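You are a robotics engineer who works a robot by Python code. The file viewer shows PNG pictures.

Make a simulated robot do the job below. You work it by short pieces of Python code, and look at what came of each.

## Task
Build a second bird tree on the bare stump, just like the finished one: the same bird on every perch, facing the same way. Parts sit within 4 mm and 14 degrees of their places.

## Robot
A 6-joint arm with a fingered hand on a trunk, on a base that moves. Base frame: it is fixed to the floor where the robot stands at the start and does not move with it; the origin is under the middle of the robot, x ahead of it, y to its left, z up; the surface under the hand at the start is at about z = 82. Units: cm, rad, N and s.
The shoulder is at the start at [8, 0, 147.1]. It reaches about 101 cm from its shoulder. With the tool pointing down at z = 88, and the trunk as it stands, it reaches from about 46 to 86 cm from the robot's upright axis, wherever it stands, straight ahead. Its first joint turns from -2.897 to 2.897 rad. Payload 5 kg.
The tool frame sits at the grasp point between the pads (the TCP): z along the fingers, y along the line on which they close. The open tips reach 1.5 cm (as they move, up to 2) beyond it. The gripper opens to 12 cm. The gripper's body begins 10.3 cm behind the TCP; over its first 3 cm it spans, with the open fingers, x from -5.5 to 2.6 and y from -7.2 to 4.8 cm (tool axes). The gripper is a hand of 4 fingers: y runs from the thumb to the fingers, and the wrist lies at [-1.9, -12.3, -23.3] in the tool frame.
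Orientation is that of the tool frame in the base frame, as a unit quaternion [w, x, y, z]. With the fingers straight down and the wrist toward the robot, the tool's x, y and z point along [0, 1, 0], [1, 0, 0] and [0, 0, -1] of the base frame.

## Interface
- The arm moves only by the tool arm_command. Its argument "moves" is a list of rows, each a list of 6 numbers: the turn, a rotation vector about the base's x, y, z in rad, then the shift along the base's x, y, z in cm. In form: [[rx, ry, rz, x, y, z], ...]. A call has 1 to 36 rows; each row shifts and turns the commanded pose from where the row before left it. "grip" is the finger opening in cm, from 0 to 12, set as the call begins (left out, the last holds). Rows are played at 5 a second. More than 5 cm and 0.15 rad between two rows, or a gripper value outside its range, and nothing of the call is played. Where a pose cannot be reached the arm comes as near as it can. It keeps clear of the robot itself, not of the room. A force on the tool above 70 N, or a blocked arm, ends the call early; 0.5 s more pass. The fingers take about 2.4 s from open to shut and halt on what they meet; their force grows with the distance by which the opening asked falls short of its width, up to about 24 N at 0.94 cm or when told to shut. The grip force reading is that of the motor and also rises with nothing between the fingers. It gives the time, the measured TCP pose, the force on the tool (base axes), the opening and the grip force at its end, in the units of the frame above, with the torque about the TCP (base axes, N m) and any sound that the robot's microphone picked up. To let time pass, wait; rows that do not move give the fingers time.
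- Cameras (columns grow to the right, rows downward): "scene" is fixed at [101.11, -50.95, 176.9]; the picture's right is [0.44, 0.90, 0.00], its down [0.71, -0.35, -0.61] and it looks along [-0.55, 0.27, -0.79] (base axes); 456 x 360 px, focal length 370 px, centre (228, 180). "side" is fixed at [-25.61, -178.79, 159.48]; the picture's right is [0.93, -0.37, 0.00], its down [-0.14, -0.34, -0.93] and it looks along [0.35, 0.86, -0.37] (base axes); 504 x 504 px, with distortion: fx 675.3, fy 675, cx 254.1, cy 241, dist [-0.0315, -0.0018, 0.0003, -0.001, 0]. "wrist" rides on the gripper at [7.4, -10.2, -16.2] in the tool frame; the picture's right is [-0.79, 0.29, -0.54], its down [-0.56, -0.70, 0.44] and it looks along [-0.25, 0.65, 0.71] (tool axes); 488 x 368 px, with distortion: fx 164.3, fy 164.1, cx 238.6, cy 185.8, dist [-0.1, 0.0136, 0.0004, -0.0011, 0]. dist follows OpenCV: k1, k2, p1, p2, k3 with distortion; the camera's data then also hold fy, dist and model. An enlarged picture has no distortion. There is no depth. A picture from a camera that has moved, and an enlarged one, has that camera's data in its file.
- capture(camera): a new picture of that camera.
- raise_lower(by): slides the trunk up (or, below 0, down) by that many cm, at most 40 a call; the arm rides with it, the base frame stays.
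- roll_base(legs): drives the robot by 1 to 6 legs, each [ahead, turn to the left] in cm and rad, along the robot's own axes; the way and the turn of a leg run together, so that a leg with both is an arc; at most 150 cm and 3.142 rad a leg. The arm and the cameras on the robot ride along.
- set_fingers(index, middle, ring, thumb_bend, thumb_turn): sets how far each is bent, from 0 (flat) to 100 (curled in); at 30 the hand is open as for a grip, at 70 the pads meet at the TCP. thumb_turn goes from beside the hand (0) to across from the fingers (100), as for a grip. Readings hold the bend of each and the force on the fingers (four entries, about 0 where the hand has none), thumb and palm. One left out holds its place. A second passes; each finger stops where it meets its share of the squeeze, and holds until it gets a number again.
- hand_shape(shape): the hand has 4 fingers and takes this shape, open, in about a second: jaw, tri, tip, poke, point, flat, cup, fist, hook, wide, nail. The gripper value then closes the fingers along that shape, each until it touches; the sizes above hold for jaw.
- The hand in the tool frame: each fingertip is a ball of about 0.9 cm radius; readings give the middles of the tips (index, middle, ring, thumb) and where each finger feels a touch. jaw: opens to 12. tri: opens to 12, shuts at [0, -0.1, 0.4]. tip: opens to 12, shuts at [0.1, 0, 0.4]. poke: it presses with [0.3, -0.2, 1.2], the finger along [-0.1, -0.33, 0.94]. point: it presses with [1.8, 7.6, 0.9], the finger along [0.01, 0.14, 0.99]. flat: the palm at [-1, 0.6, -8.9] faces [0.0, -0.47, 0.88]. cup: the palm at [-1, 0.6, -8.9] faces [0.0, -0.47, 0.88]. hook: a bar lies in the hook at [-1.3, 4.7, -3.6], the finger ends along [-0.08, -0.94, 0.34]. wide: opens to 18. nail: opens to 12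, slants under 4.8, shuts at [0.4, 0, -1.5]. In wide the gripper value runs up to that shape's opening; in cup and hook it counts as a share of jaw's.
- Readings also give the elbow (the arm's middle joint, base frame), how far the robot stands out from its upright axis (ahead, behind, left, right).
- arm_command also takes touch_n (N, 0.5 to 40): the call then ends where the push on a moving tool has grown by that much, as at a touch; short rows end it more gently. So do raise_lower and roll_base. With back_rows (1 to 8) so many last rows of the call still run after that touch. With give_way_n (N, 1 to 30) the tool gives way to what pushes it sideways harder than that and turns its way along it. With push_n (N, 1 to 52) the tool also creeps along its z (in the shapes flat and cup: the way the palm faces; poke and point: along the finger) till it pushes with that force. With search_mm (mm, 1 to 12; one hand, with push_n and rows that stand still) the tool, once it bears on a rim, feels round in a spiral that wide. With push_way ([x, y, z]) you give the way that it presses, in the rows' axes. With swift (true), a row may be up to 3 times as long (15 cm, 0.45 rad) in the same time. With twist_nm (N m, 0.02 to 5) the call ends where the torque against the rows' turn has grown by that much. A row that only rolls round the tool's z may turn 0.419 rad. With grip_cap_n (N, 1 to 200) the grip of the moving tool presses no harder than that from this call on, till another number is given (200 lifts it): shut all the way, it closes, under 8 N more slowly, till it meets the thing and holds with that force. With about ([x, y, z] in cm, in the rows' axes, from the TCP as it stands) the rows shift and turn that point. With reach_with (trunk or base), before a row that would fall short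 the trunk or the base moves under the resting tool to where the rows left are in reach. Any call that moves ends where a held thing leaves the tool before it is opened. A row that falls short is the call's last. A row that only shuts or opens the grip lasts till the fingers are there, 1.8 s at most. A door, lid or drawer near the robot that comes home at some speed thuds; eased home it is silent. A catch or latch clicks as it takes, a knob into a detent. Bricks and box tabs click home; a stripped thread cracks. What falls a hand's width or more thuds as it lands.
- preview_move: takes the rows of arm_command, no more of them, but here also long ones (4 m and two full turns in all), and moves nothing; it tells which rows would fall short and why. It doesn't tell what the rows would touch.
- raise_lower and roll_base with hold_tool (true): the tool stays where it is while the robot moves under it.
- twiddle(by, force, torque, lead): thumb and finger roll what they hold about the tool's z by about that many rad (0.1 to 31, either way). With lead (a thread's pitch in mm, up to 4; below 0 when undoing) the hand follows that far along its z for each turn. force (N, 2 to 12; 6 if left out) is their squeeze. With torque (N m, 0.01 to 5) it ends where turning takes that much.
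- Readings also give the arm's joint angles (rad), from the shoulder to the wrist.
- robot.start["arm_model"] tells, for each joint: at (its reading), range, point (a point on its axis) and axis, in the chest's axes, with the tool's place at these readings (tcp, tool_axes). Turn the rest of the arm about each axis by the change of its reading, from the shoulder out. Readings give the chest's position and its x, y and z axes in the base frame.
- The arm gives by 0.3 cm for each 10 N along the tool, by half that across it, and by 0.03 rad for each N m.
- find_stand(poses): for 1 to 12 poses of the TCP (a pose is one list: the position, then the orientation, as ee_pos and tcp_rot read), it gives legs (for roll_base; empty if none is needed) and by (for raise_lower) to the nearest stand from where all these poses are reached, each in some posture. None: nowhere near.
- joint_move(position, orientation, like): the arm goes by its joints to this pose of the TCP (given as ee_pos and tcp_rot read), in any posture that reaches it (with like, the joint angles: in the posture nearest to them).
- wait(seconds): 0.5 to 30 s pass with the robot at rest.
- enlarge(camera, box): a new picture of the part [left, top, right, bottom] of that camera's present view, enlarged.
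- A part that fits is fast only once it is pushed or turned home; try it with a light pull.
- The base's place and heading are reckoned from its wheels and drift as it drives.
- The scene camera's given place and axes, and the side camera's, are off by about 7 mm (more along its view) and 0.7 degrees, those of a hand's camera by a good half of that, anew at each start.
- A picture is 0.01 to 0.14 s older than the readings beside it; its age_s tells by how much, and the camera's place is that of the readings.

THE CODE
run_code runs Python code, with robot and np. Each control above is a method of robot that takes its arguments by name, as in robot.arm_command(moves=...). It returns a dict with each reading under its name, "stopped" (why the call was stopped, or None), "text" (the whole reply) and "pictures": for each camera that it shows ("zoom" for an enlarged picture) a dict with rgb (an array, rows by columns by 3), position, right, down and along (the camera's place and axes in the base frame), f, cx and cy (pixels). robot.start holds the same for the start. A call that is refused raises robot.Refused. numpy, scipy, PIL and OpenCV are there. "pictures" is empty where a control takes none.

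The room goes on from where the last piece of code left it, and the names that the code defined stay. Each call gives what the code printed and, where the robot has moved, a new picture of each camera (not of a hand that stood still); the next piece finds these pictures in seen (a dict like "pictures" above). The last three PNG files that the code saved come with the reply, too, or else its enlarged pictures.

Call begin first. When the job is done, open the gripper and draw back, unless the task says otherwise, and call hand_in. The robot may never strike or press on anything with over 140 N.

Request:
begin()

```text
The code runs in /workdir/runs/start0.
t: 0.0
ee_pos: [71.23, -6.87, 111.58]
tcp_rot: [0.0, 0.707, 0.708, 0.0]
contact_force: [0.8, 0.6, -0.1]
torque: [0.0, 0.01, 0.02]
opening: 11.98
grasp_force: 0.1
shape: jaw
bend: [30.0, 30.0, 30.0, 30.0, 97.0]
finger forces: [0.0, 0.0, 0.0, 0.0, 0.1, 0.0]
fingertips: [[0.81, 6.8, 0.42], [-1.42, 6.94, 0.58], [-3.65, 6.89, -0.03], [0.03, -6.92, 0.17]]
joint angles: [0.171, 0.543, 0.0, 1.791, 0.103, -1.693, -0.124]
elbow: [31.83, -4.28, 114.25]
trunk travel left (down, up): [-75.0, 9.0]
robot x, y, heading: [-0.08, 0.06, 0.002]
stands out: [80.3, 29.6, 33.8, 33.8]
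chest position: [0.02, 0.12, 147.02]
chest axes: [[1.0, 0.0, -0.0001], [0.0, 1.0, 0.0], [0.0001, 0.0, 1.0]]
at 0 s; pictures: scene, wrist, side
```

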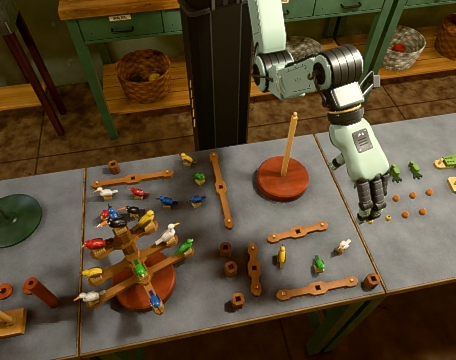

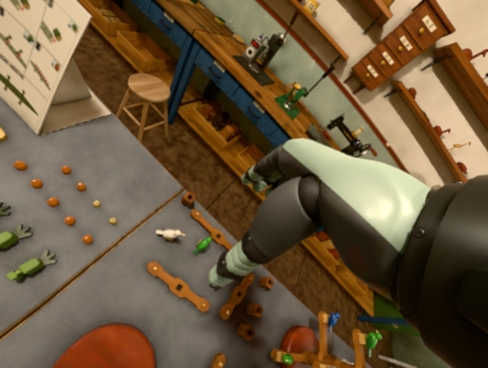

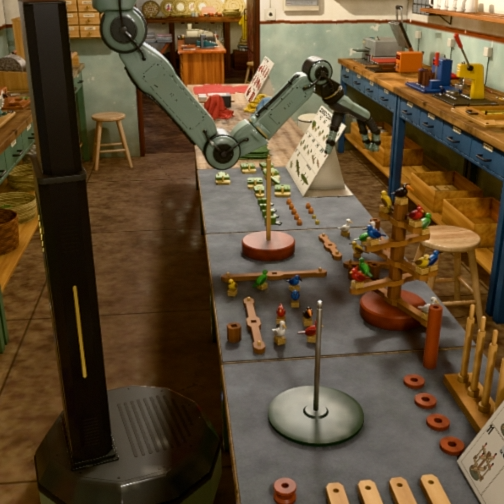

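```python
import numpy as np, json
from PIL import Image
print(robot.start.keys())
print(robot.start['arm_model'])
for k,v in robot.start['pictures'].items():
    print(k,{a:b for a,b in v.items() if a!='rgb'})
r=robot.enlarge(camera='scene',box=[60,190,210,330]); print(r['text']); print({a:b for a,b in r['pictures']['zoom'].items() if a!='rgb'}, r['pictures']['zoom']['rgb'].shape)
r=robot.enlarge(camera='scene',box=[80,140,240,240])
r=robot.enlarge(camera='scene',box=[210,200,390,320])
```

```text
dict_keys(['stopped', 'text', 't', 'ee_pos', 'tcp_rot', 'contact_force', 'torque', 'opening', 'grasp_force', 'shape', 'bend', 'finger forces', 'fingertips', 'joint angles', 'elbow', 'trunk travel left (down, up)', 'robot x, y, heading', 'stands out', 'chest position', 'chest axes', 'pictures', 'arm_model'])
{'at': [0.17157, 0.54262, 0.0, 1.79036, 0.10367, -1.69367, -0.12462], 'range': [[-2.86234, 2.86234], [-1.15192, 2.16421], [0.0, 0.0], [0.03491, 2.56563], [-2.86234, 2.86234], [-2.00713, 2.00713], [-3.00197, 3.00197]], 'point': [[7.98, 0.0, 10.51], [7.99, 0.0, 0.01], [14.2, -1.07, -10.45], [31.97, -4.15, -32.86], [42.35, -5.95, -28.14], [58.82, -8.8, -12.18], [63.04, -8.8, -17.77]], 'axis': [[0.0001, 0.0, -1.0], [-0.1707, -0.9853, 0.0], [0.0, 0.0, 0.0], [-0.1707, -0.9853, 0.0], [0.7126, -0.1235, 0.6906], [-0.0994, -0.9922, -0.0748], [0.6018, -0.0001, -0.7986]], 'slides': [False, False, False, False, False, False, False], 'tcp': [71.12, -6.86, -35.48], 'tool_axes': [[0.0001, 1.0, 0.0], [1.0, -0.0001, 0.0], [0.0, 0.0, -1.0]]}
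scene {'position': array([101.11, -50.95, 176.9 ]), 'right': array([0.4408, 0.8976, 0.    ]), 'down': array([ 0.7131, -0.3502, -0.6073]), 'along': array([-0.5451,  0.2677, -0.7945]), 'f': 369.7, 'cx': 228.0, 'cy': 180.0, 'age_s': 0.078}
wrist {'position': array([ 60.96,   0.51, 127.64]), 'right': array([ 0.2866, -0.7891,  0.5434]), 'down': array([-0.7   , -0.5596, -0.4436]), 'along': array([ 0.6541, -0.2533, -0.7128]), 'f': 164.3, 'cx': 238.6, 'cy': 185.8, 'fy': 164.1, 'dist': array([-0.1   ,  0.0136,  0.0004, -0.0011,  0.    ]), 'model': 'radial', 'age_s': 0.098}
side {'position': array([ -25.61, -178.79,  159.48]), 'right': array([ 0.9283, -0.3719,  0.    ]), 'down': array([-0.1383, -0.345 , -0.9283]), 'along': array([ 0.3453,  0.8617, -0.3717]), 'f': 675.3, 'cx': 254.1, 'cy': 241.0, 'fy': 675.0, 'dist': array([-0.0315, -0.0018,  0.0003, -0.001 ,  0.    ]), 'model': 'radial', 'age_s': 0.093}
2.57 times; it has an f, cx and cy of its own
{'position': array([101.11, -50.95, 176.9 ]), 'right': array([0.4408, 0.8976, 0.    ]), 'down': array([ 0.7131, -0.3502, -0.6073]), 'along': array([-0.5451,  0.2677, -0.7945]), 'f': 950.7, 'cx': 467.1, 'cy': -25.7, 'age_s': 0.078} (360, 456, 3)
at 0 s; pictures: 002_zoom.png, 003_zoom.png, 004_zoom.png
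```

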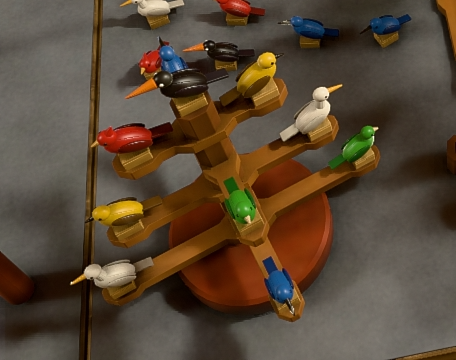

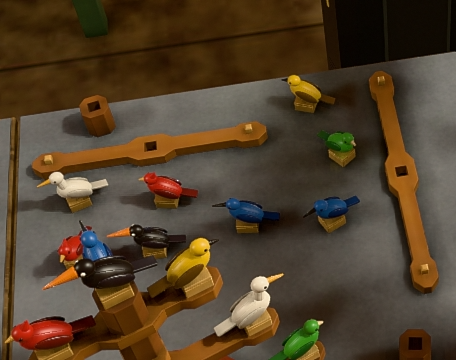

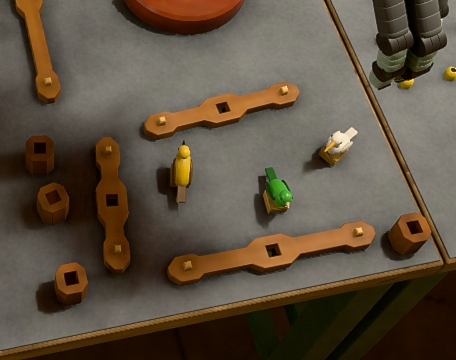

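```python
r=robot.enlarge(camera='side',box=[330,170,460,340])
r=robot.enlarge(camera='side',box=[210,255,340,365])
r=robot.enlarge(camera='side',box=[215,140,345,270])
```

```text
at 0 s; pictures: 005_zoom.png, 006_zoom.png, 007_zoom.png
```

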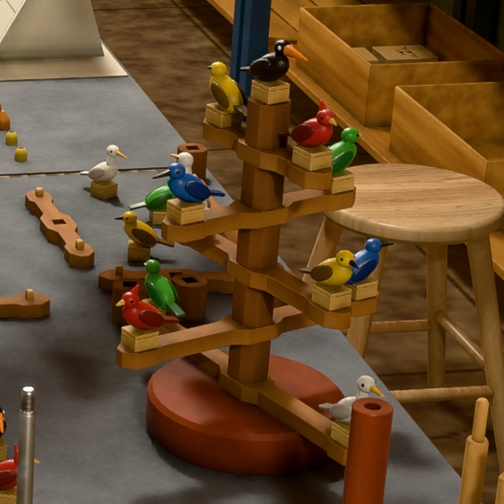

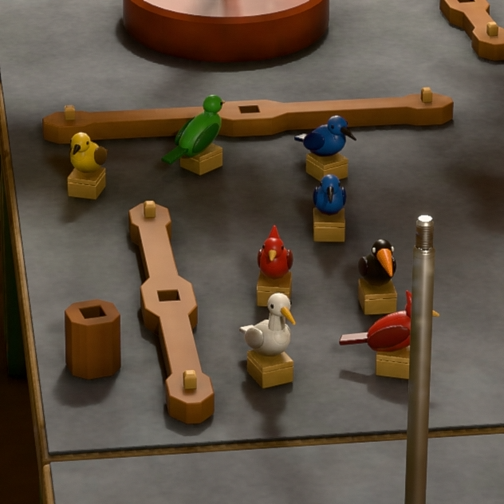

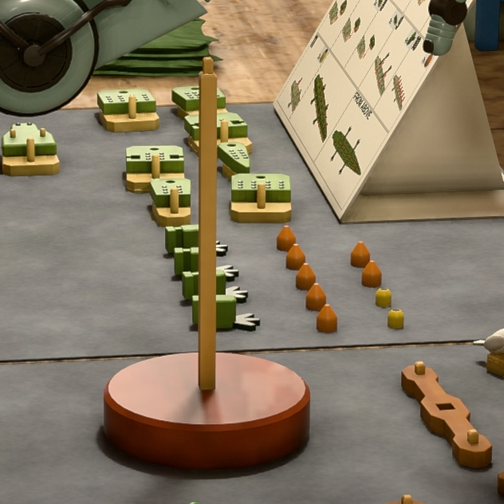

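```python
import cv2, time, os
from scipy.spatial.transform import Rotation as Rot
def camdata(p): return {a:b for a,b in p.items() if a!='rgb'}
def mosaic(camera, box, k=6):
    W,H={'scene':(456,360),'side':(504,504),'wrist':(488,368)}[camera]
    w,h=W/k,H/k
    nx=int(np.ceil((box[2]-box[0])/w)); ny=int(np.ceil((box[3]-box[1])/h))
    tiles=[]
    for j in range(ny):
        for i in range(nx):
            l=min(box[0]+i*w,W-w); t=min(box[1]+j*h,H-h)
            p=robot.enlarge(camera=camera,box=[l,t,l+w,t+h])['pictures']['zoom']
            tiles.append(p)
    return tiles
t0=time.time()
tiles=mosaic('scene',[60,190,212,310])
print(time.time()-t0)
for p in tiles: print(camdata(p),p['rgb'].shape)
im=np.vstack([np.hstack([tiles[0]['rgb'],tiles[1]['rgb']]),np.hstack([tiles[2]['rgb'],tiles[3]['rgb']])])
Image.fromarray(im).save('a.png')
```

```text
2.6572065353393555
{'position': array([101.11, -50.95, 176.9 ]), 'right': array([0.4408, 0.8976, 0.    ]), 'down': array([ 0.7131, -0.3502, -0.6073]), 'along': array([-0.5451,  0.2677, -0.7945]), 'f': 2218.2, 'cx': 1008.0, 'cy': -60.0, 'age_s': 0.078} (360, 456, 3)
{'position': array([101.11, -50.95, 176.9 ]), 'right': array([0.4408, 0.8976, 0.    ]), 'down': array([ 0.7131, -0.3502, -0.6073]), 'along': array([-0.5451,  0.2677, -0.7945]), 'f': 2218.2, 'cx': 552.0, 'cy': -60.0, 'age_s': 0.078} (360, 456, 3)
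{'position': array([101.11, -50.95, 176.9 ]), 'right': array([0.4408, 0.8976, 0.    ]), 'down': array([ 0.7131, -0.3502, -0.6073]), 'along': array([-0.5451,  0.2677, -0.7945]), 'f': 2218.2, 'cx': 1008.0, 'cy': -420.0, 'age_s': 0.078} (360, 456, 3)
{'position': array([101.11, -50.95, 176.9 ]), 'right': array([0.4408, 0.8976, 0.    ]), 'down': array([ 0.7131, -0.3502, -0.6073]), 'along': array([-0.5451,  0.2677, -0.7945]), 'f': 2218.2, 'cx': 552.0, 'cy': -420.0, 'age_s': 0.078} (360, 456, 3)
at 0 s; pictures: a.png
```

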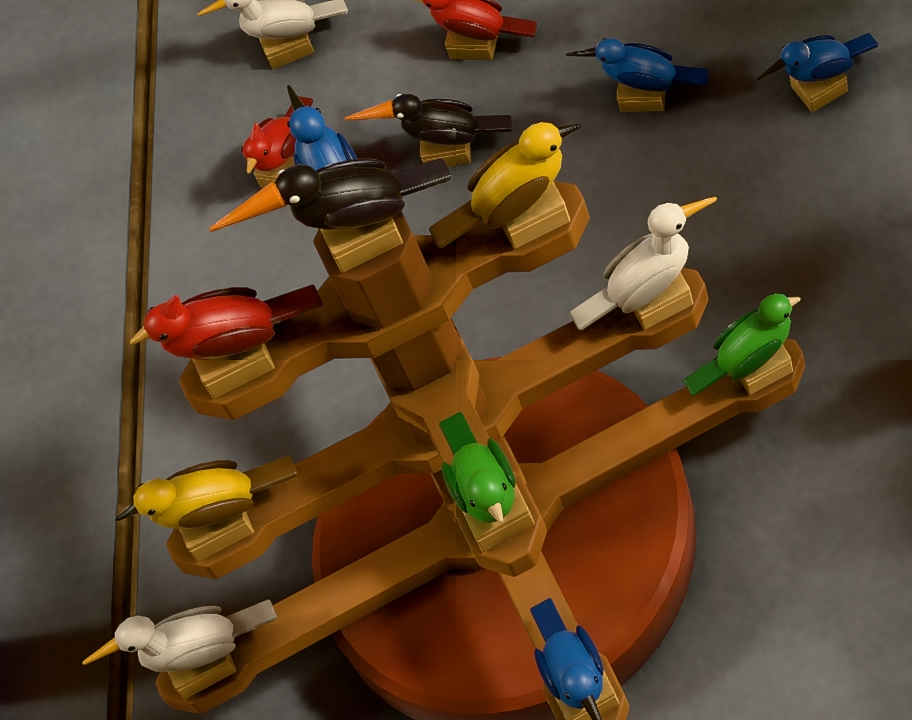

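```python
def mosaic(camera, box, k=6):
    W,H={'scene':(456,360),'side':(504,504),'wrist':(488,368)}[camera]
    w,h=W/k,H/k
    nx=int(np.ceil((box[2]-box[0])/w-1e-6)); ny=int(np.ceil((box[3]-box[1])/h-1e-6))
    l0=min(box[0],W-nx*w); t0=min(box[1],H-ny*h)
    rows=[];first=None
    for j in range(ny):
        row=[]
        for i in range(nx):
            l=l0+i*w; t=t0+j*h
            p=robot.enlarge(camera=camera,box=[l,t,l+w,t+h])['pictures']['zoom']
            if first is None: first=p
            row.append(p['rgb'])
        rows.append(np.hstack(row))
    d=camdata(first); d['rgb']=np.vstack(rows); d['cam']=camera
    return d
def save(p,name,box=None,scale=1,grid=0):
    im=p['rgb'] if isinstance(p,dict) else p
    x0=y0=0
    if box is not None:
        x0,y0=max(0,int(box[0])),max(0,int(box[1]))
        im=im[y0:int(box[3]),x0:int(box[2])]
    im=np.ascontiguousarray(im)
    if scale!=1: im=cv2.resize(im,None,fx=scale,fy=scale,interpolation=cv2.INTER_CUBIC)
    if grid:
        im=im.copy()
        for x in range((x0//grid+1)*grid,x0+int(im.shape[1]/scale),grid):
            X=int((x-x0+0.5)*scale); cv2.line(im,(X,0),(X,8),(0,255,255),1); cv2.putText(im,str(x),(X-12,20),0,0.38,(0,255,255),1)
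        for y in range((y0//grid+1)*grid,y0+int(im.shape[0]/scale),grid):
            Y=int((y-y0+0.5)*scale); cv2.line(im,(0,Y),(8,Y),(0,255,255),1); cv2.putText(im,str(y),(10,Y+4),0,0.38,(0,255,255),1)
    Image.fromarray(im).save(name)
S0=mosaic('scene',[60,100,440,340])
print(camdata(S0),S0['rgb'].shape)
D0=mosaic('side',[210,140,462,392])
print(camdata(D0),D0['rgb'].shape)
save(S0,'a.png',[60,240,1100,1000]); save(S0,'b.png',[900,0,2000,1320]); save(D0,'c.png',[700,200,1500,1200])
```

```text
{'position': array([101.11, -50.95, 176.9 ]), 'right': array([0.4408, 0.8976, 0.    ]), 'down': array([ 0.7131, -0.3502, -0.6073]), 'along': array([-0.5451,  0.2677, -0.7945]), 'f': 2218.2, 'cx': 1008.0, 'cy': 480.0, 'age_s': 0.078, 'cam': 'scene'} (1440, 2280, 3)
{'position': array([ -25.61, -178.79,  159.48]), 'right': array([ 0.9283, -0.3719,  0.    ]), 'down': array([-0.1383, -0.345 , -0.9283]), 'along': array([ 0.3453,  0.8617, -0.3717]), 'f': 4046.8, 'cx': 264.3, 'cy': 606.1, 'age_s': 0.093, 'cam': 'side'} (1512, 1512, 3)
at 0 s; pictures: a.png, b.png, c.png
```

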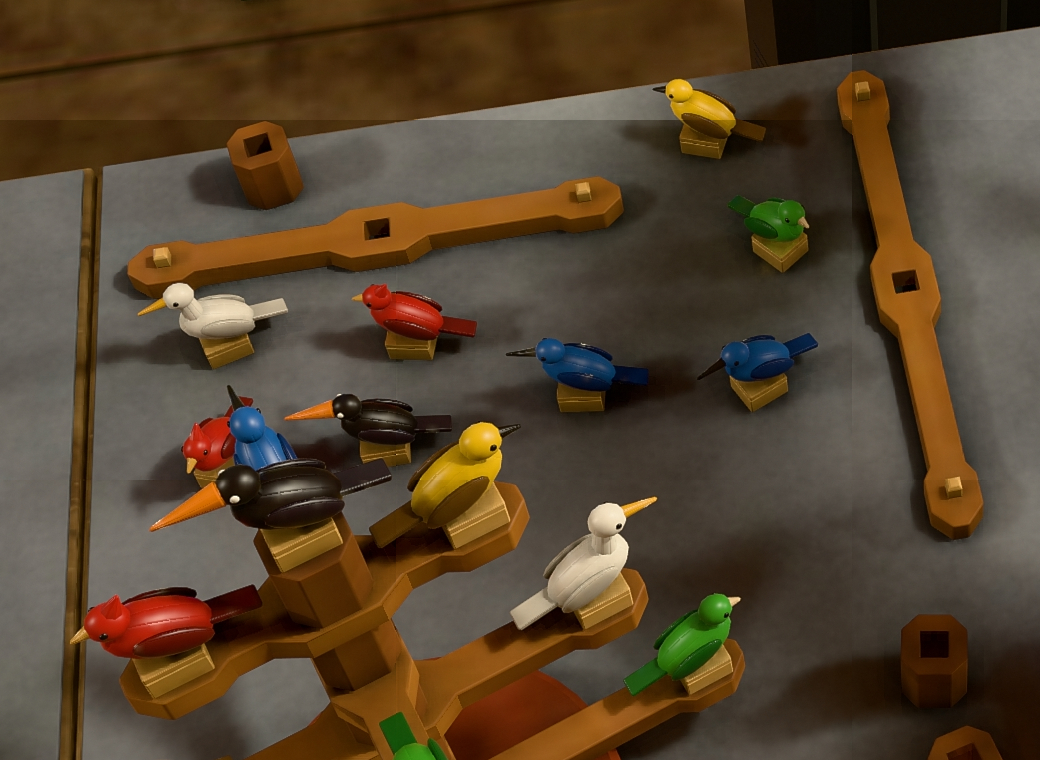

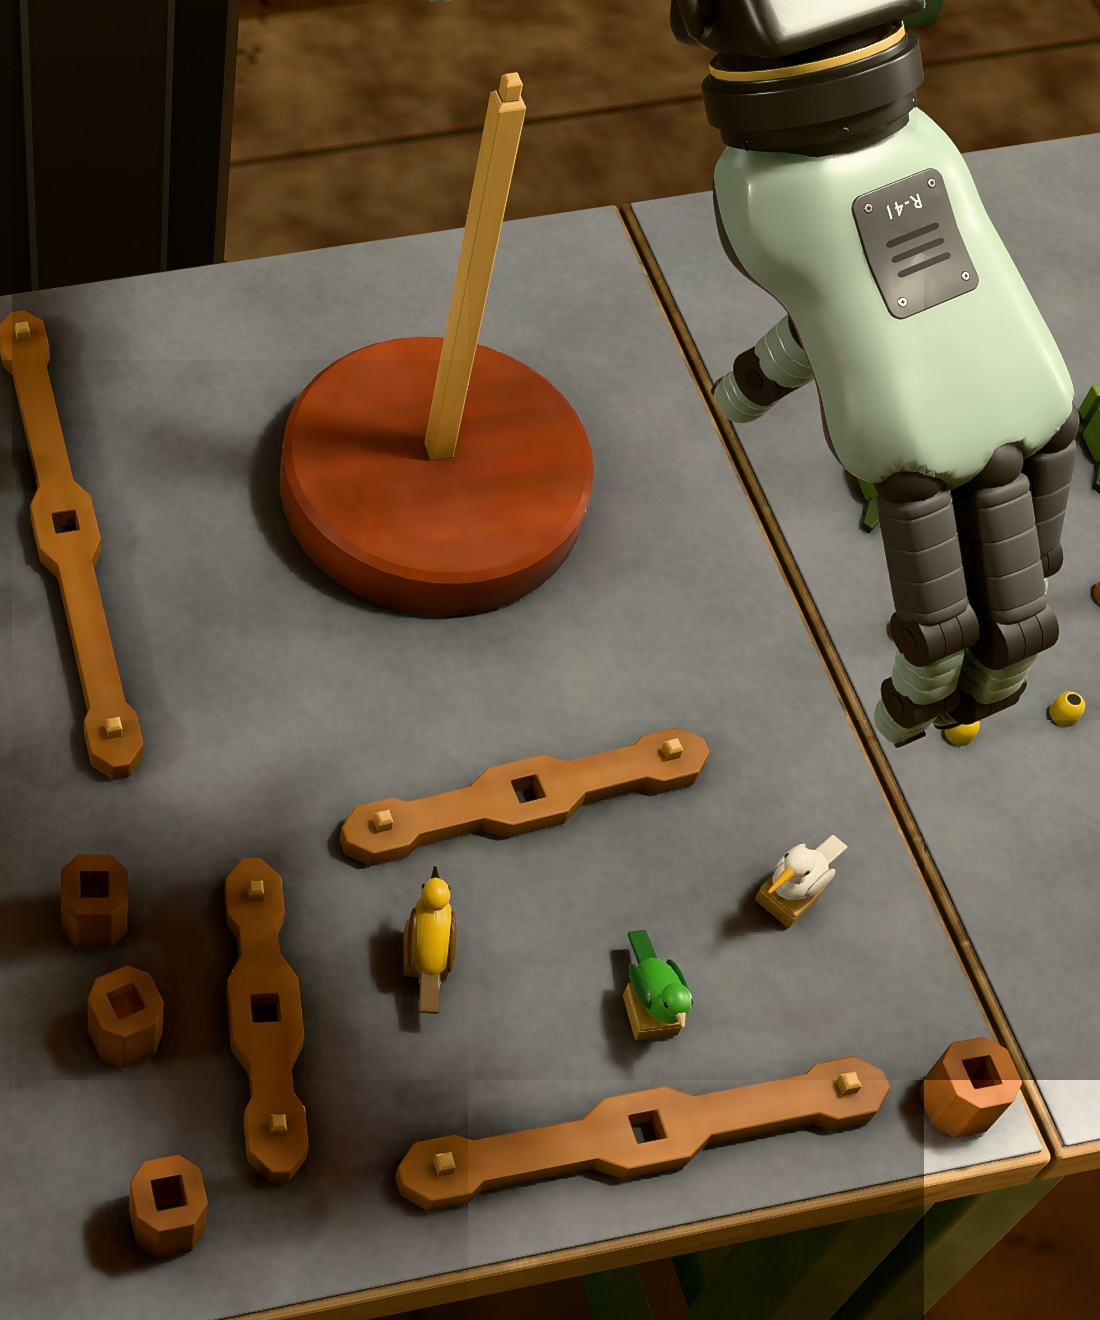

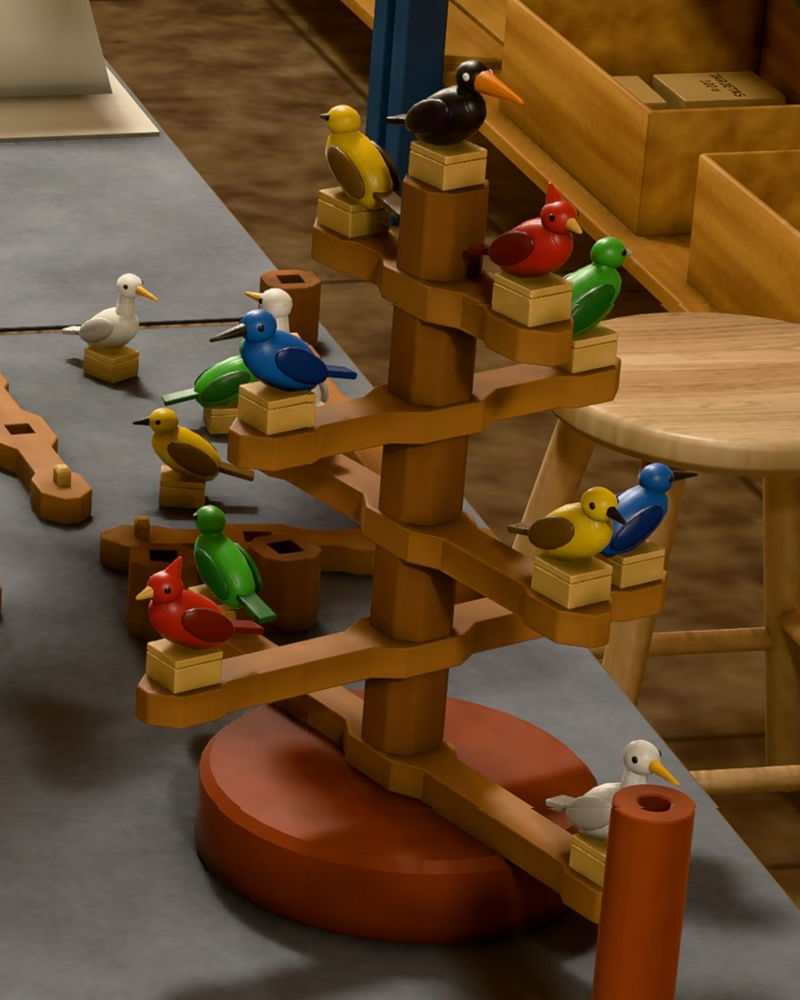

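```python
def ray(p,u,v):
    if 'dist' in p:
        K=np.array([[p['f'],0,p['cx']],[0,p['fy'],p['cy']],[0,0,1]])
        xy=cv2.undistortPointsIter(np.array([[[u,v]]],float),K,p['dist'],None,None,(3,50,1e-9))[0,0]
    else: xy=[(u-p['cx'])/p['f'],(v-p['cy'])/p['f']]
    d=p['right']*xy[0]+p['down']*xy[1]+p['along']
    return p['position'],d/np.linalg.norm(d)
def onz(p,u,v,z):
    o,d=ray(p,u,v); return o+d*(z-o[2])/d[2]
def proj(p,X):
    X=np.asarray(X,float)-p['position']
    x=X@p['right'];y=X@p['down'];z=X@p['along']
    x=x/z;y=y/z
    if 'dist' in p:
        k1,k2,p1,p2,k3=p['dist'];r2=x*x+y*y
        s=1+k1*r2+k2*r2**2+k3*r2**3
        x,y=x*s+2*p1*x*y+p2*(r2+2*x*x),y*s+p1*(r2+2*y*y)+2*p2*x*y
    return np.stack([p['cx']+p['f']*x,p['cy']+p.get('fy',p['f'])*y],-1)
def tri(obs):
    A=np.zeros((3,3));b=np.zeros(3)
    for p,u,v in obs:
        o,d=ray(p,u,v);M=np.eye(3)-np.outer(d,d);A+=M;b+=M@o
    X=np.linalg.solve(A,b)
    return X,[np.round(proj(p,X)-[u,v],1) for p,u,v in obs]
np.set_printoptions(precision=2,suppress=True,linewidth=160)
a=lambda u,v:(u+60,v+240); b=lambda u,v:(u+900,v)
bars={'A':[a(162,255),a(377,229),a(583,190)],'B':[a(862,88),a(905,281),a(953,485)],'C':[b(382,818),b(526,789),b(672,746)],'D':[b(256,886),b(265,1007),b(279,1121)],'E':[b(445,1161),b(646,1127),b(850,1081)]}
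for k,v in bars.items():
    P=[onz(S0,*v[0],84.2),onz(S0,*v[1],83.3),onz(S0,*v[2],84.2)]
    d=P[2]-P[0]; print(k,P,np.linalg.norm(d),np.degrees(np.arctan2(d[1],d[0])))
for q in [a(258,145),b(94,884),b(126,999),b(169,1192),b(982,1070)]: print('sp',onz(S0,*q,85.5))
print('post base',onz(S0,*b(441,452),85.5))
save(D0,'a.png',[0,0,900,900],grid=100); save(D0,'b.png',[0,700,900,1400],grid=100)
```

```text
A [array([ 20.27, -57.07,  84.2 ]), array([ 22.81, -46.41,  83.3 ]), array([ 25.87, -35.77,  84.2 ])] 22.030299999592756 75.24967990064712
B [array([ 25.87, -19.32,  84.2 ]), array([ 38.32, -22.62,  83.3 ]), array([ 51.04, -26.09,  84.2 ])] 26.063949628192095 -15.059487839610737
C [array([ 61.19, -16.96,  84.2 ]), array([62.49, -9.63, 83.3 ]), array([63.97, -2.43, 84.2 ])] 14.79288064457105 79.17519808560174
D [array([ 61.69, -23.98,  84.2 ]), array([ 66.76, -26.22,  83.3 ]), array([ 71.96, -28.42,  84.2 ])] 11.192208904736344 -23.400667338016184
E [array([ 76.61, -22.93,  84.2 ]), array([ 78.93, -14.03,  83.3 ]), array([81.35, -5.22, 84.2 ])] 18.32377441698629 75.02781386577651
sp [ 16.34 -50.54  85.5 ]
sp [ 58.9  -30.93  85.5 ]
sp [ 64.55 -32.11  85.5 ]
sp [ 73.02 -34.32  85.5 ]
sp [83.73 -0.45 85.5 ]
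post base [44.43 -3.69 85.5 ]
at 0 s; pictures: a.png, b.png
```

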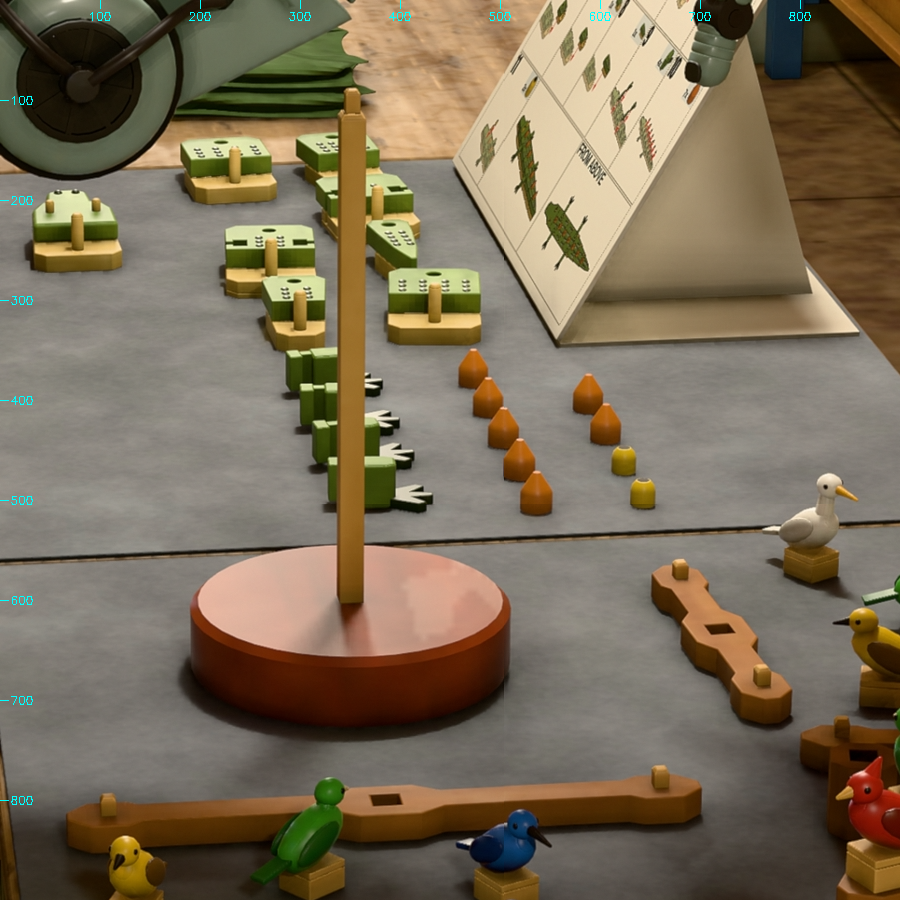

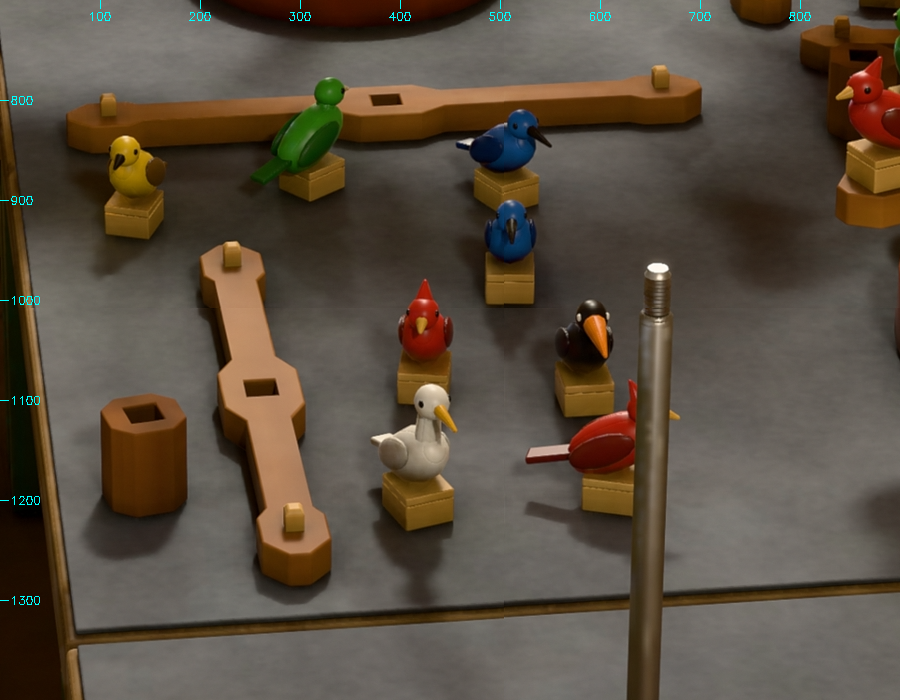

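```python
print(os.cpu_count())
AM=robot.start['arm_model']
AT=np.array(AM['at']);PT=np.array(AM['point']);AX=np.array(AM['axis']);RG=np.array(AM['range'])
for i in range(7):
    n=np.linalg.norm(AX[i]); AX[i]=AX[i]/n if n>0 else AX[i]
T0=np.eye(4);T0[:3,3]=AM['tcp'];T0[:3,:3]=np.array(AM['tool_axes']).T
def rodr(a,t):
    K=np.array([[0,-a[2],a[1]],[a[2],0,-a[0]],[-a[1],a[0],0]]);return np.eye(3)+np.sin(t)*K+(1-np.cos(t))*K@K
def fk_all(q):
    T=np.eye(4);Ts=[]
    for i in range(7):
        R=rodr(AX[i],q[i]-AT[i]);M=np.eye(4);M[:3,:3]=R;M[:3,3]=PT[i]-R@PT[i]
        T=T@M;Ts.append(T)
    return Ts
def fk(q): return fk_all(q)[-1]@T0
A1=mosaic('side',[20,0,400,252],k=3)
A2=mosaic('scene',[170,0,456,240],k=3)
chest=np.array(robot.start['chest position'])
for A in (A1,A2):
    im=A['rgb'].copy()
    for P in list(PT+chest)+[np.array(AM['tcp'])+chest]:
        u,v=proj(A,P); cv2.circle(im,(int(u),int(v)),3,(255,0,0),-1)
        r=5*A['f']/((P-A['position'])@A['along']); cv2.circle(im,(int(u),int(v)),int(r),(255,255,0),1)
    Image.fromarray(im).save(A['cam']+'.png')
# rough triangulation
print(tri([(S0,*b(511,78)),(D0,352,91)]))
print(tri([(S0,*b(441,452)),(D0,350,597)]))
for s,d in [(a(162,255),(293,1207)),(a(583,190),(232,946)),(a(862,88),(108,797)),(a(953,485),(660,769)),(b(382,818),(762,668)),(b(672,746),(680,563)),(a(377,229),(261,1087)),(a(258,145),(143,1113)),(a(152,528),(700+522,200+102))]:
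    print(tri([(S0,*s),(D0,*d)]))
```

```text
2
(array([ 46.95,  -5.92, 112.18]), [array([-8.3, 42.2]), array([-23. , -29.1])])
(array([46.8 , -5.73, 86.29]), [array([-8.2, 37.1]), array([-28.2, -26.6])])
(array([ 22.51, -57.95,  84.72]), [array([-8.9, 31.3]), array([-36.1, -27.3])])
(array([ 28.27, -37.02,  84.77]), [array([-7.8, 33.4]), array([-32.7, -28. ])])
(array([ 28.55, -20.96,  84.91]), [array([-7.2, 34.7]), array([-30.5, -29.4])])
(array([ 52.93, -27.52,  84.67]), [array([-9.4, 37. ]), array([-32. , -23.1])])
(array([ 62.97, -18.57,  84.66]), [array([-9.6, 39.4]), array([-31.3, -22.1])])
(array([65.82, -4.38, 84.74]), [array([-9.2, 40.4]), array([-29.5, -23.2])])
(array([ 25.33, -47.52,  83.99]), [array([-8.6, 33.6]), array([-35.8, -28.7])])
(array([ 19.  , -51.52,  86.2 ]), [array([-8. , 32.8]), array([-35.9, -30.1])])
(array([ 59.17, -58.83, 115.05]), [array([-15.2,  42.3]), array([-33., -18.])])
at 0 s; pictures: side.png, scene.png
```

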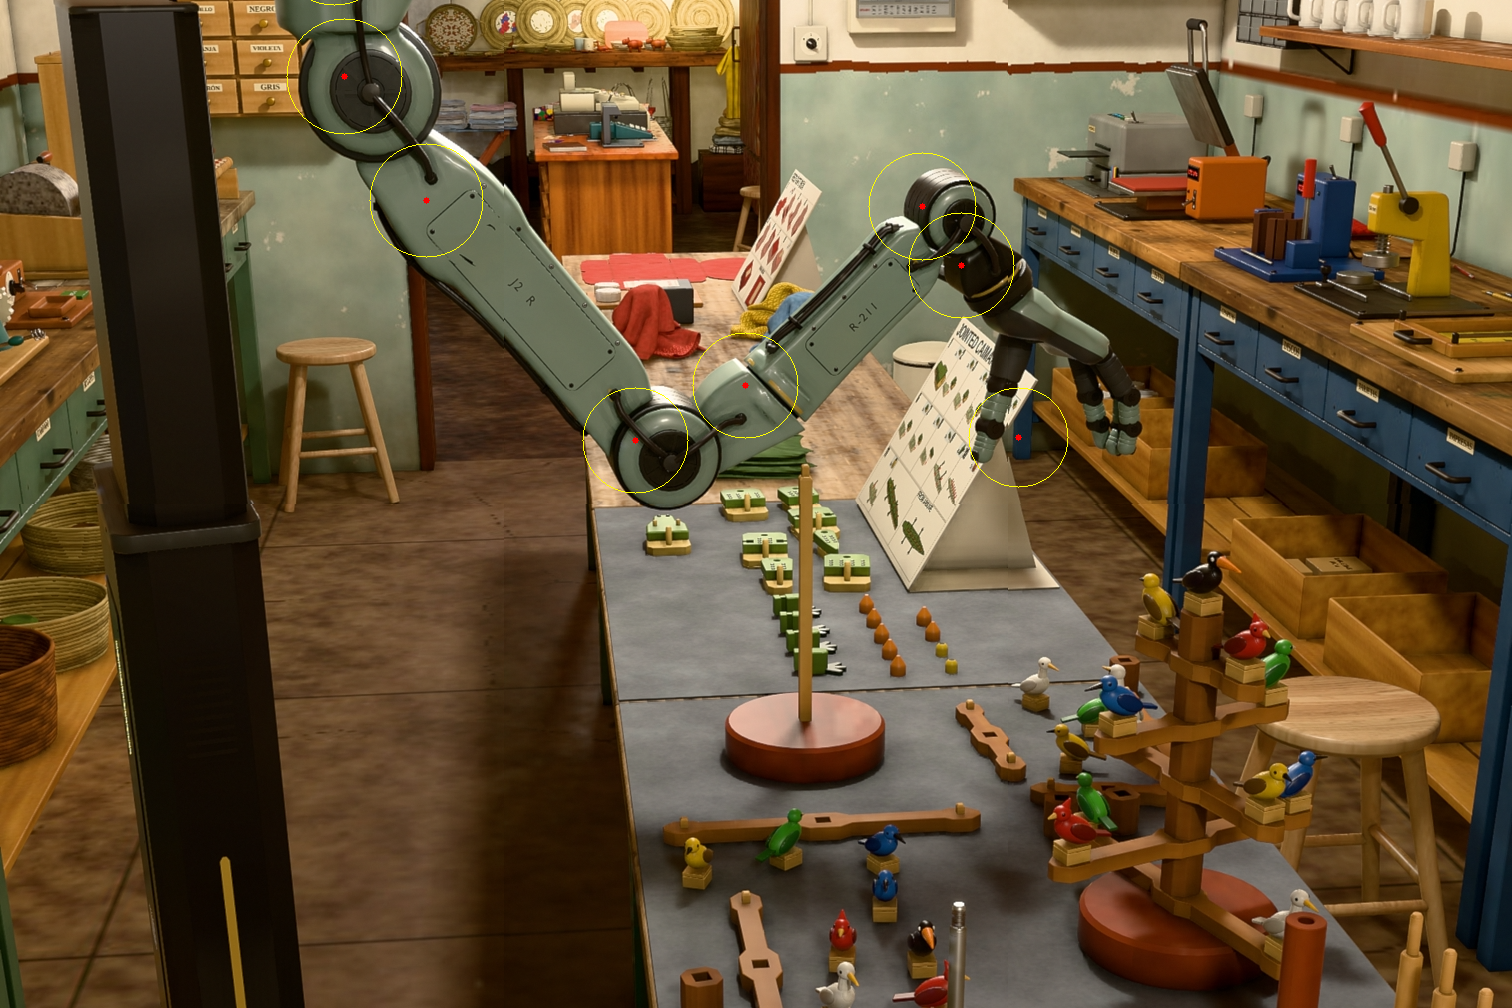

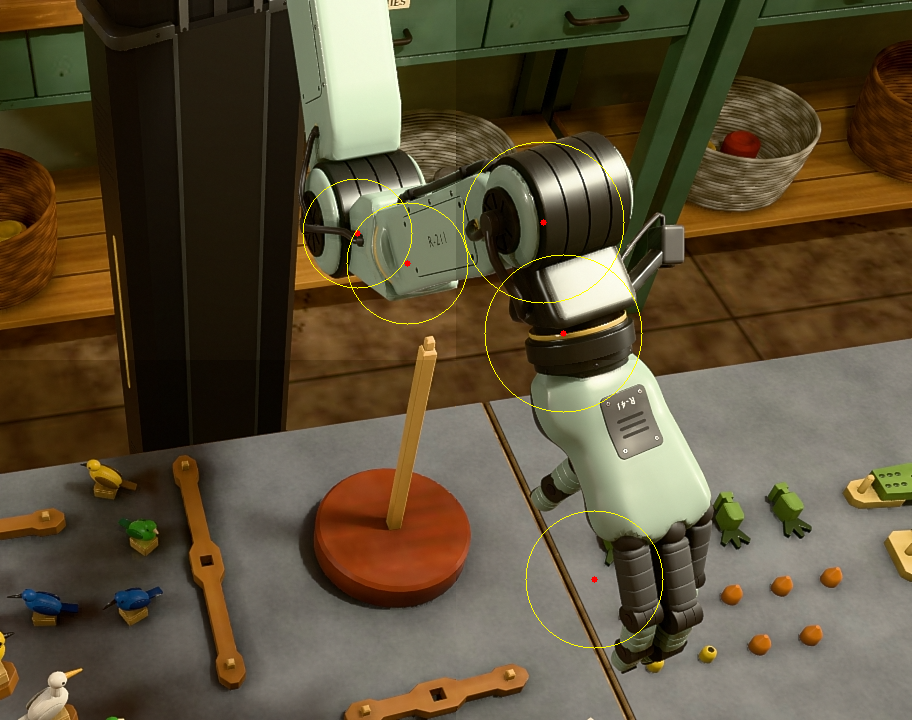

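```python
print('behind',onz(robot.start['pictures']['scene'],108,140,0),onz(robot.start['pictures']['side'],0,330,0))
r=robot.raise_lower(by=8); print(r['text'])
ims=[]
for sh in ['jaw','tri','tip','nail']:
    r=robot.hand_shape(shape=sh)
    for g in [6,3,1.6]:
        r=robot.arm_command(moves=[[0]*6]*6,grip=g)
        print(sh,g,r['opening'],r['bend'],r['fingertips'])
        if g==3:
            p=robot.enlarge(camera='side',box=[310,40,410,140])['pictures']['zoom']['rgb']
            p2=robot.enlarge(camera='wrist',box=[160,100,460,326])['pictures']['zoom']['rgb']
            ims.append(np.vstack([cv2.resize(p,(400,400)),cv2.resize(p2,(400,302))]))
Image.fromarray(np.hstack(ims)).save('a.png')
print(r['text'])
```

```text
behind [-84.66 -47.49   0.  ] [-33.24 129.64   0.  ]
t: 1.5
ee_pos: [71.04, -6.86, 119.46]
tcp_rot: [0.0, 0.707, 0.708, 0.0]
contact_force: [-0.5, -0.2, 0.8]
torque: [0.0, -0.02, 0.0]
opening: 11.95
grasp_force: 0.0
shape: jaw
bend: [30.0, 30.0, 30.0, 30.0, 97.0]
finger forces: [0.0, 0.1, 0.0, 0.0, 0.0, 0.0]
fingertips: [[0.81, 6.8, 0.42], [-1.42, 6.94, 0.58], [-3.65, 6.89, -0.03], [0.03, -6.92, 0.17]]
joint angles: [0.171, 0.543, 0.0, 1.791, 0.103, -1.695, -0.124]
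elbow: [32.06, -4.27, 121.95]
trunk travel left (down, up): [-83.0, 1.0]
robot x, y, heading: [-0.08, 0.06, 0.002]
stands out: [80.3, 29.6, 33.8, 33.8]
chest position: [0.16, -0.01, 155.05]
chest axes: [[1.0, 0.0, -0.0002], [0.0, 1.0, 0.0001], [0.0002, -0.0001, 1.0]]
jaw 6 5.96 [50.0, 50.0, 50.0, 50.0, 100.0] [[0.88, 3.99, 0.47], [-1.48, 3.86, 0.43], [-3.64, 4.01, 0.01], [0.02, -4.0, 0.28]]
jaw 3 3.02 [60.0, 60.0, 60.0, 60.0, 100.0] [[0.85, 2.34, 0.45], [-1.41, 2.36, 0.47], [-3.42, 2.46, 0.04], [0.01, -2.48, 0.3]]
jaw 1.6 1.77 [64.0, 65.0, 65.0, 64.0, 100.0] [[0.8, 1.7, 0.51], [-1.42, 1.7, 0.48], [-3.48, 1.82, 0.02], [0.07, -1.92, 0.31]]
tri 6 5.99 [50.0, 50.0, 95.0, 50.0, 100.0] [[1.09, 3.91, 0.42], [-1.1, 3.84, 0.5], [-3.31, -0.76, -6.57], [-0.01, -3.98, 0.29]]
tri 3 2.95 [60.0, 60.0, 95.0, 60.0, 100.0] [[1.02, 2.35, 0.57], [-1.06, 2.4, 0.52], [-3.28, -0.8, -6.58], [-0.01, -2.45, 0.39]]
tri 1.6 1.59 [64.0, 64.0, 95.0, 64.0, 100.0] [[1.13, 1.71, 0.52], [-1.15, 1.7, 0.5], [-3.28, -0.8, -6.58], [-0.02, -1.75, 0.33]]
tip 6 5.96 [49.0, 93.0, 95.0, 50.0, 100.0] [[-0.01, 3.9, 0.49], [-1.18, -0.37, -5.54], [-3.29, -0.83, -6.53], [-0.01, -4.06, 0.36]]
tip 3 3.1 [59.0, 93.0, 95.0, 60.0, 100.0] [[0.15, 2.41, 0.52], [-1.22, -0.44, -5.71], [-3.29, -0.78, -6.68], [0.01, -2.48, 0.46]]
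tip 1.6 1.68 [64.0, 93.0, 95.0, 65.0, 100.0] [[0.15, 1.71, 0.5], [-1.18, -0.38, -5.54], [-3.29, -0.78, -6.68], [0.01, -1.81, 0.38]]
nail 6 5.96 [54.0, 93.0, 95.0, 42.0, 100.0] [[0.0, 3.94, -0.56], [-1.18, -0.38, -5.54], [-3.29, -0.78, -6.68], [-0.03, -3.97, -0.74]]
nail 3 2.94 [71.0, 93.0, 95.0, 48.0, 100.0] [[0.29, 2.47, -1.4], [-1.11, -0.44, -5.54], [-3.29, -0.78, -6.68], [0.26, -2.58, -1.61]]
nail 1.6 1.64 [73.0, 93.0, 95.0, 48.0, 100.0] [[0.54, 1.75, -1.54], [-1.21, -0.47, -5.53], [-3.29, -0.85, -6.5], [0.33, -1.77, -1.6]]
t: 32.8
ee_pos: [71.12, -6.83, 119.51]
tcp_rot: [0.0, 0.707, 0.708, 0.0]
contact_force: [0.4, -0.3, -0.6]
mean force: [-0.15, 0.06, 0.12]
torque: [-0.02, 0.0, 0.02]
opening: 1.64
grasp_force: 0.1
shape: nail
bend: [73.0, 93.0, 95.0, 48.0, 100.0]
finger forces: [0.0, 0.1, 0.1, 0.0, 0.0, 0.0]
fingertips: [[0.54, 1.75, -1.54], [-1.21, -0.47, -5.53], [-3.29, -0.85, -6.5], [0.33, -1.77, -1.6]]
joint angles: [0.171, 0.543, 0.0, 1.791, 0.103, -1.695, -0.124]
elbow: [32.3, -4.21, 121.97]
joints allow a turn about the tool's z of: [1.396, -1.396]
trunk travel left (down, up): [-83.0, 1.0]
robot x, y, heading: [-0.08, 0.06, 0.002]
stands out: [78.1, 29.6, 33.8, 33.8]
chest position: [0.13, -0.01, 155.05]
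chest axes: [[1.0, 0.0, -0.0001], [0.0, 1.0, 0.0], [0.0001, 0.0, 1.0]]
at 33 s; pictures: scene, wrist, side, a.png
```

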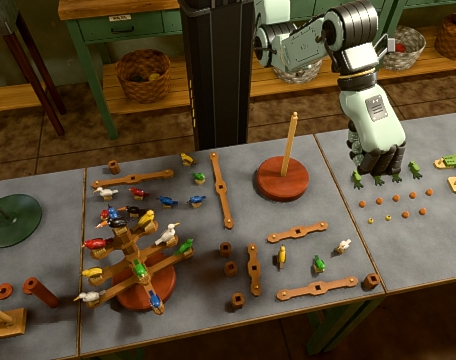

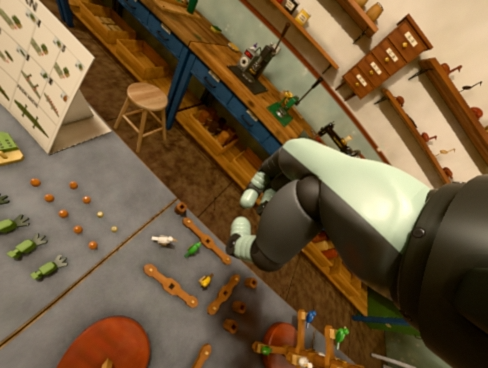

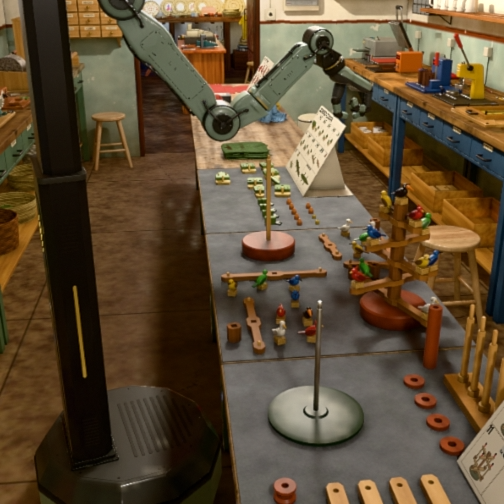

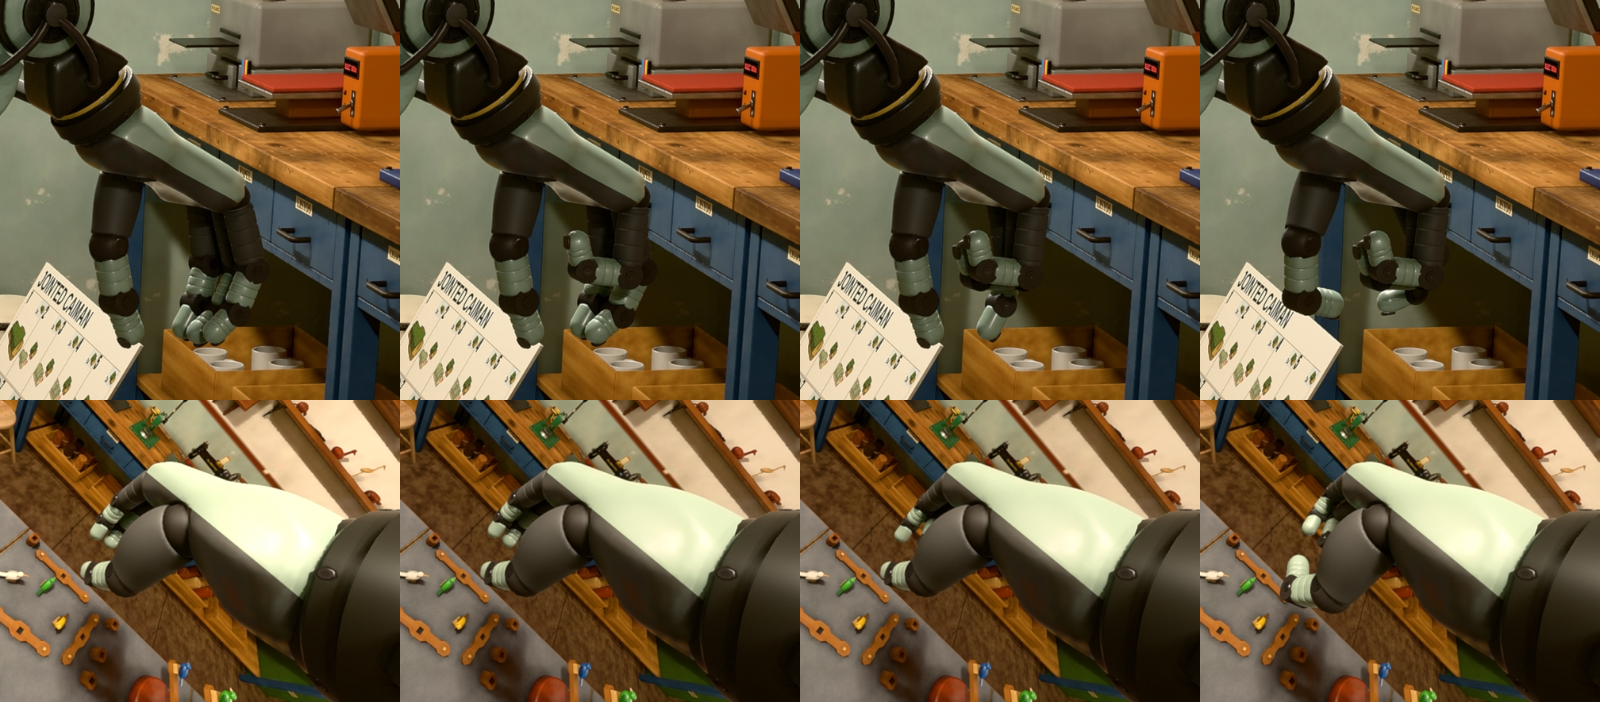

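```python
lib = r'''
import numpy as np, cv2, time, pickle
from scipy.spatial.transform import Rotation as Rot
def q2R(q): return Rot.from_quat([q[1],q[2],q[3],q[0]]).as_matrix()
def R2q(R):
    x,y,z,w=Rot.from_matrix(R).as_quat(); return [w,x,y,z]
def mkT(R,p):
    T=np.eye(4);T[:3,:3]=R;T[:3,3]=p;return T
def Rz(d): return Rot.from_euler('z',d,degrees=True).as_matrix()
def Ry(d): return Rot.from_euler('y',d,degrees=True).as_matrix()
def Rx(d): return Rot.from_euler('x',d,degrees=True).as_matrix()
RD=np.array([[0,1,0],[1,0,0],[0,0,-1.]])
def toolR(yaw,roll=0,pitch=0):
    # yaw: azimuth of tool y (thumb->fingers); roll>0: index side (+x) up; pitch>0: finger side (+y) up
    return Rz(yaw)@RD@Ry(roll)@Rx(-pitch)
def rv(R): return Rot.from_matrix(R).as_rotvec()
def ap(T,P): return np.asarray(P,float)@T[:3,:3].T+T[:3,3]
inv=np.linalg.inv
JI=[0,1,3,4,5,6]
def ik(T,q0,it=40):
    q=np.array(q0,float)
    for k in range(it):
        Ts=fk_all(q);E=Ts[-1]@T0
        e=np.r_[T[:3,3]-E[:3,3],20*rv(T[:3,:3]@E[:3,:3].T)]
        n=np.linalg.norm(e)
        if n<0.01: break
        J=np.zeros((6,6))
        for c,i in enumerate(JI):
            a_=Ts[i][:3,:3]@AX[i];p_=Ts[i][:3,:3]@PT[i]+Ts[i][:3,3]
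            J[:3,c]=np.cross(a_,E[:3,3]-p_);J[3:,c]=20*a_
        dq=J.T@np.linalg.solve(J@J.T+0.3*np.eye(6),e)
        m=np.abs(dq).max()
        if m>0.3:dq*=0.3/m
        q[JI]+=dq; q=np.clip(q,RG[:,0],RG[:,1])
    return q,n
def seg(a,b,r,st=1.0):
    a=np.array(a,float);b=np.array(b,float);n=max(2,int(np.linalg.norm(b-a)/st)+1)
    return np.c_[np.linspace(a,b,n),np.full(n,r)]
def arm_spheres(q):
    Ts=fk_all(q);P=[ap(Ts[i],PT[i]) for i in range(7)]
    e_ax=Ts[3][:3,:3]@AX[3]; w_ax=Ts[5][:3,:3]@AX[5]
    return np.vstack([seg(P[1],P[3],5.5,3),seg(P[3]-2*e_ax,P[3]+2*e_ax,5.5,2),seg(P[3],P[4],5.0,2),seg(P[4],P[5],4.7,2),seg(P[5]-2*w_ax,P[5]+2*w_ax,4.2,2),seg(P[5],P[6],4.2,2)])
def hand_spheres(shape='tri',g=3):
    h=g/2+0.95
    S=[seg([-1.9,-8.1,-17.7],[-1.9,-6.3,-15.3],3.9),seg([7.4,-10.6,-16.8],[7.4,-11.2,-17.5],2.2),seg([7.4,-11,-17],[1,-9,-17.5],1.2)]
    for x in (0.6,-1.5,-3.6): S.append(seg([x,-5,-13.5],[x,2.2,-9.2],2.3))
    S.append(seg([0,-4.5,-10.5],[0,-h-1.6,-5.5],1.6,0.7));S.append(seg([0,-h-1.6,-5.5],[0,-h-0.9,-1.6],1.2,0.5));S.append(seg([0,-h-0.9,-1.6],[0,-h,0.35],0.95,0.4))
    xs={'jaw':[0.85,-1.42,-3.55],'tri':[1.08,-1.1,None],'tip':[0.1,None,None]}[shape]
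    for x,x0 in zip(xs,(1.3,-1.2,-3.6)):
        if x is None:
            S+= [seg([x0,3.3,-8],[x0,3.4,-3.6],1.3,0.7),seg([x0,3.4,-3.6],[x0,0,-3.3],1.15,0.7),seg([x0,0,-3.3],[x0,-0.6,-6],1.0,0.7)]
        else:
            yk=min(h+2.6,max(h+1,7.2))
            S+= [seg([x0,3.3,-8],[(x+x0)/2,yk,-3.7],1.25,0.7),seg([(x+x0)/2,yk,-3.7],[x,h+1.2,-1.1],1.12,0.5),seg([x,h+1.2,-1.1],[x,h,0.5],0.93,0.4)]
    return np.vstack(S)
def xs_(T,S): return np.c_[ap(T,S[:,:3]),S[:,3]]
def clear(S,O):
    d=np.linalg.norm(S[:,None,:3]-O[None,:,:3],axis=2)-S[:,None,3]-O[None,:,3]
    return d.min()
def interp(Ta,Tb,ds=4.0,da=0.12):
    w=rv(Tb[:3,:3]@Ta[:3,:3].T);d=Tb[:3,3]-Ta[:3,3]
    n=max(1,int(np.ceil(max(np.linalg.norm(d)/ds,np.linalg.norm(w)/da))))
    return [mkT(Rot.from_rotvec(w*k/n).as_matrix()@Ta[:3,:3],Ta[:3,3]+d*k/n) for k in range(1,n+1)]
'''
open('lib1.py','w').write(lib); exec(lib)
print(r['joint angles'],r['ee_pos'],r['tcp_rot'],r['chest position'])
def chestT(r): return mkT(np.array(r['chest axes']).T,r['chest position'])
print(chestT(r)@fk(r['joint angles']))
print(toolR(0,30)[:,0], toolR(0,0,20)[:,1])
r=robot.hand_shape(shape='tri'); r=robot.arm_command(moves=[[0]*6]*6,grip=3)
# overlay sphere model
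def overlay_spheres(p,S,name):
    im=p['rgb'].copy()
    for s in S:
        z=(s[:3]-p['position'])@p['along']
        if z<3: continue
        u,v=proj(p,s[:3]); cv2.circle(im,(int(u),int(v)),int(s[3]*p['f']/z),(255,255,0),1)
    Image.fromarray(im).save(name)
Tm=mkT(q2R(r['tcp_rot']),r['ee_pos'])
W1=mosaic('wrist',[0,123,325,368],k=3); print(camdata(W1)); save(W1,'a.png',grid=100)
p=mosaic('side',[280,0,406,126],k=8) if False else robot.enlarge(camera='side',box=[290,25,400,135])['pictures']['zoom']
overlay_spheres(p,xs_(Tm,hand_spheres('tri',3))[::2],'b.png')
```

```text
[0.171, 0.543, 0.0, 1.791, 0.103, -1.695, -0.124] [71.12, -6.83, 119.51] [0.0, 0.707, 0.708, 0.0] [0.13, -0.01, 155.05]
[[  0.     1.    -0.    71.23]
 [  1.    -0.    -0.    -6.85]
 [ -0.    -0.    -1.   119.59]
 [  0.     0.     0.     1.  ]]
[0.   0.87 0.5 ] [0.94 0.   0.34]
{'position': array([ 60.98,   0.61, 135.56]), 'right': array([ 0.29, -0.79,  0.54]), 'down': array([-0.7 , -0.56, -0.44]), 'along': array([ 0.65, -0.25, -0.71]), 'f': 377.6, 'cx': 665.9, 'cy': 191.9, 'age_s': 0.096, 'cam': 'wrist'}
at 36 s; pictures: scene, wrist, side, a.png, b.png
```

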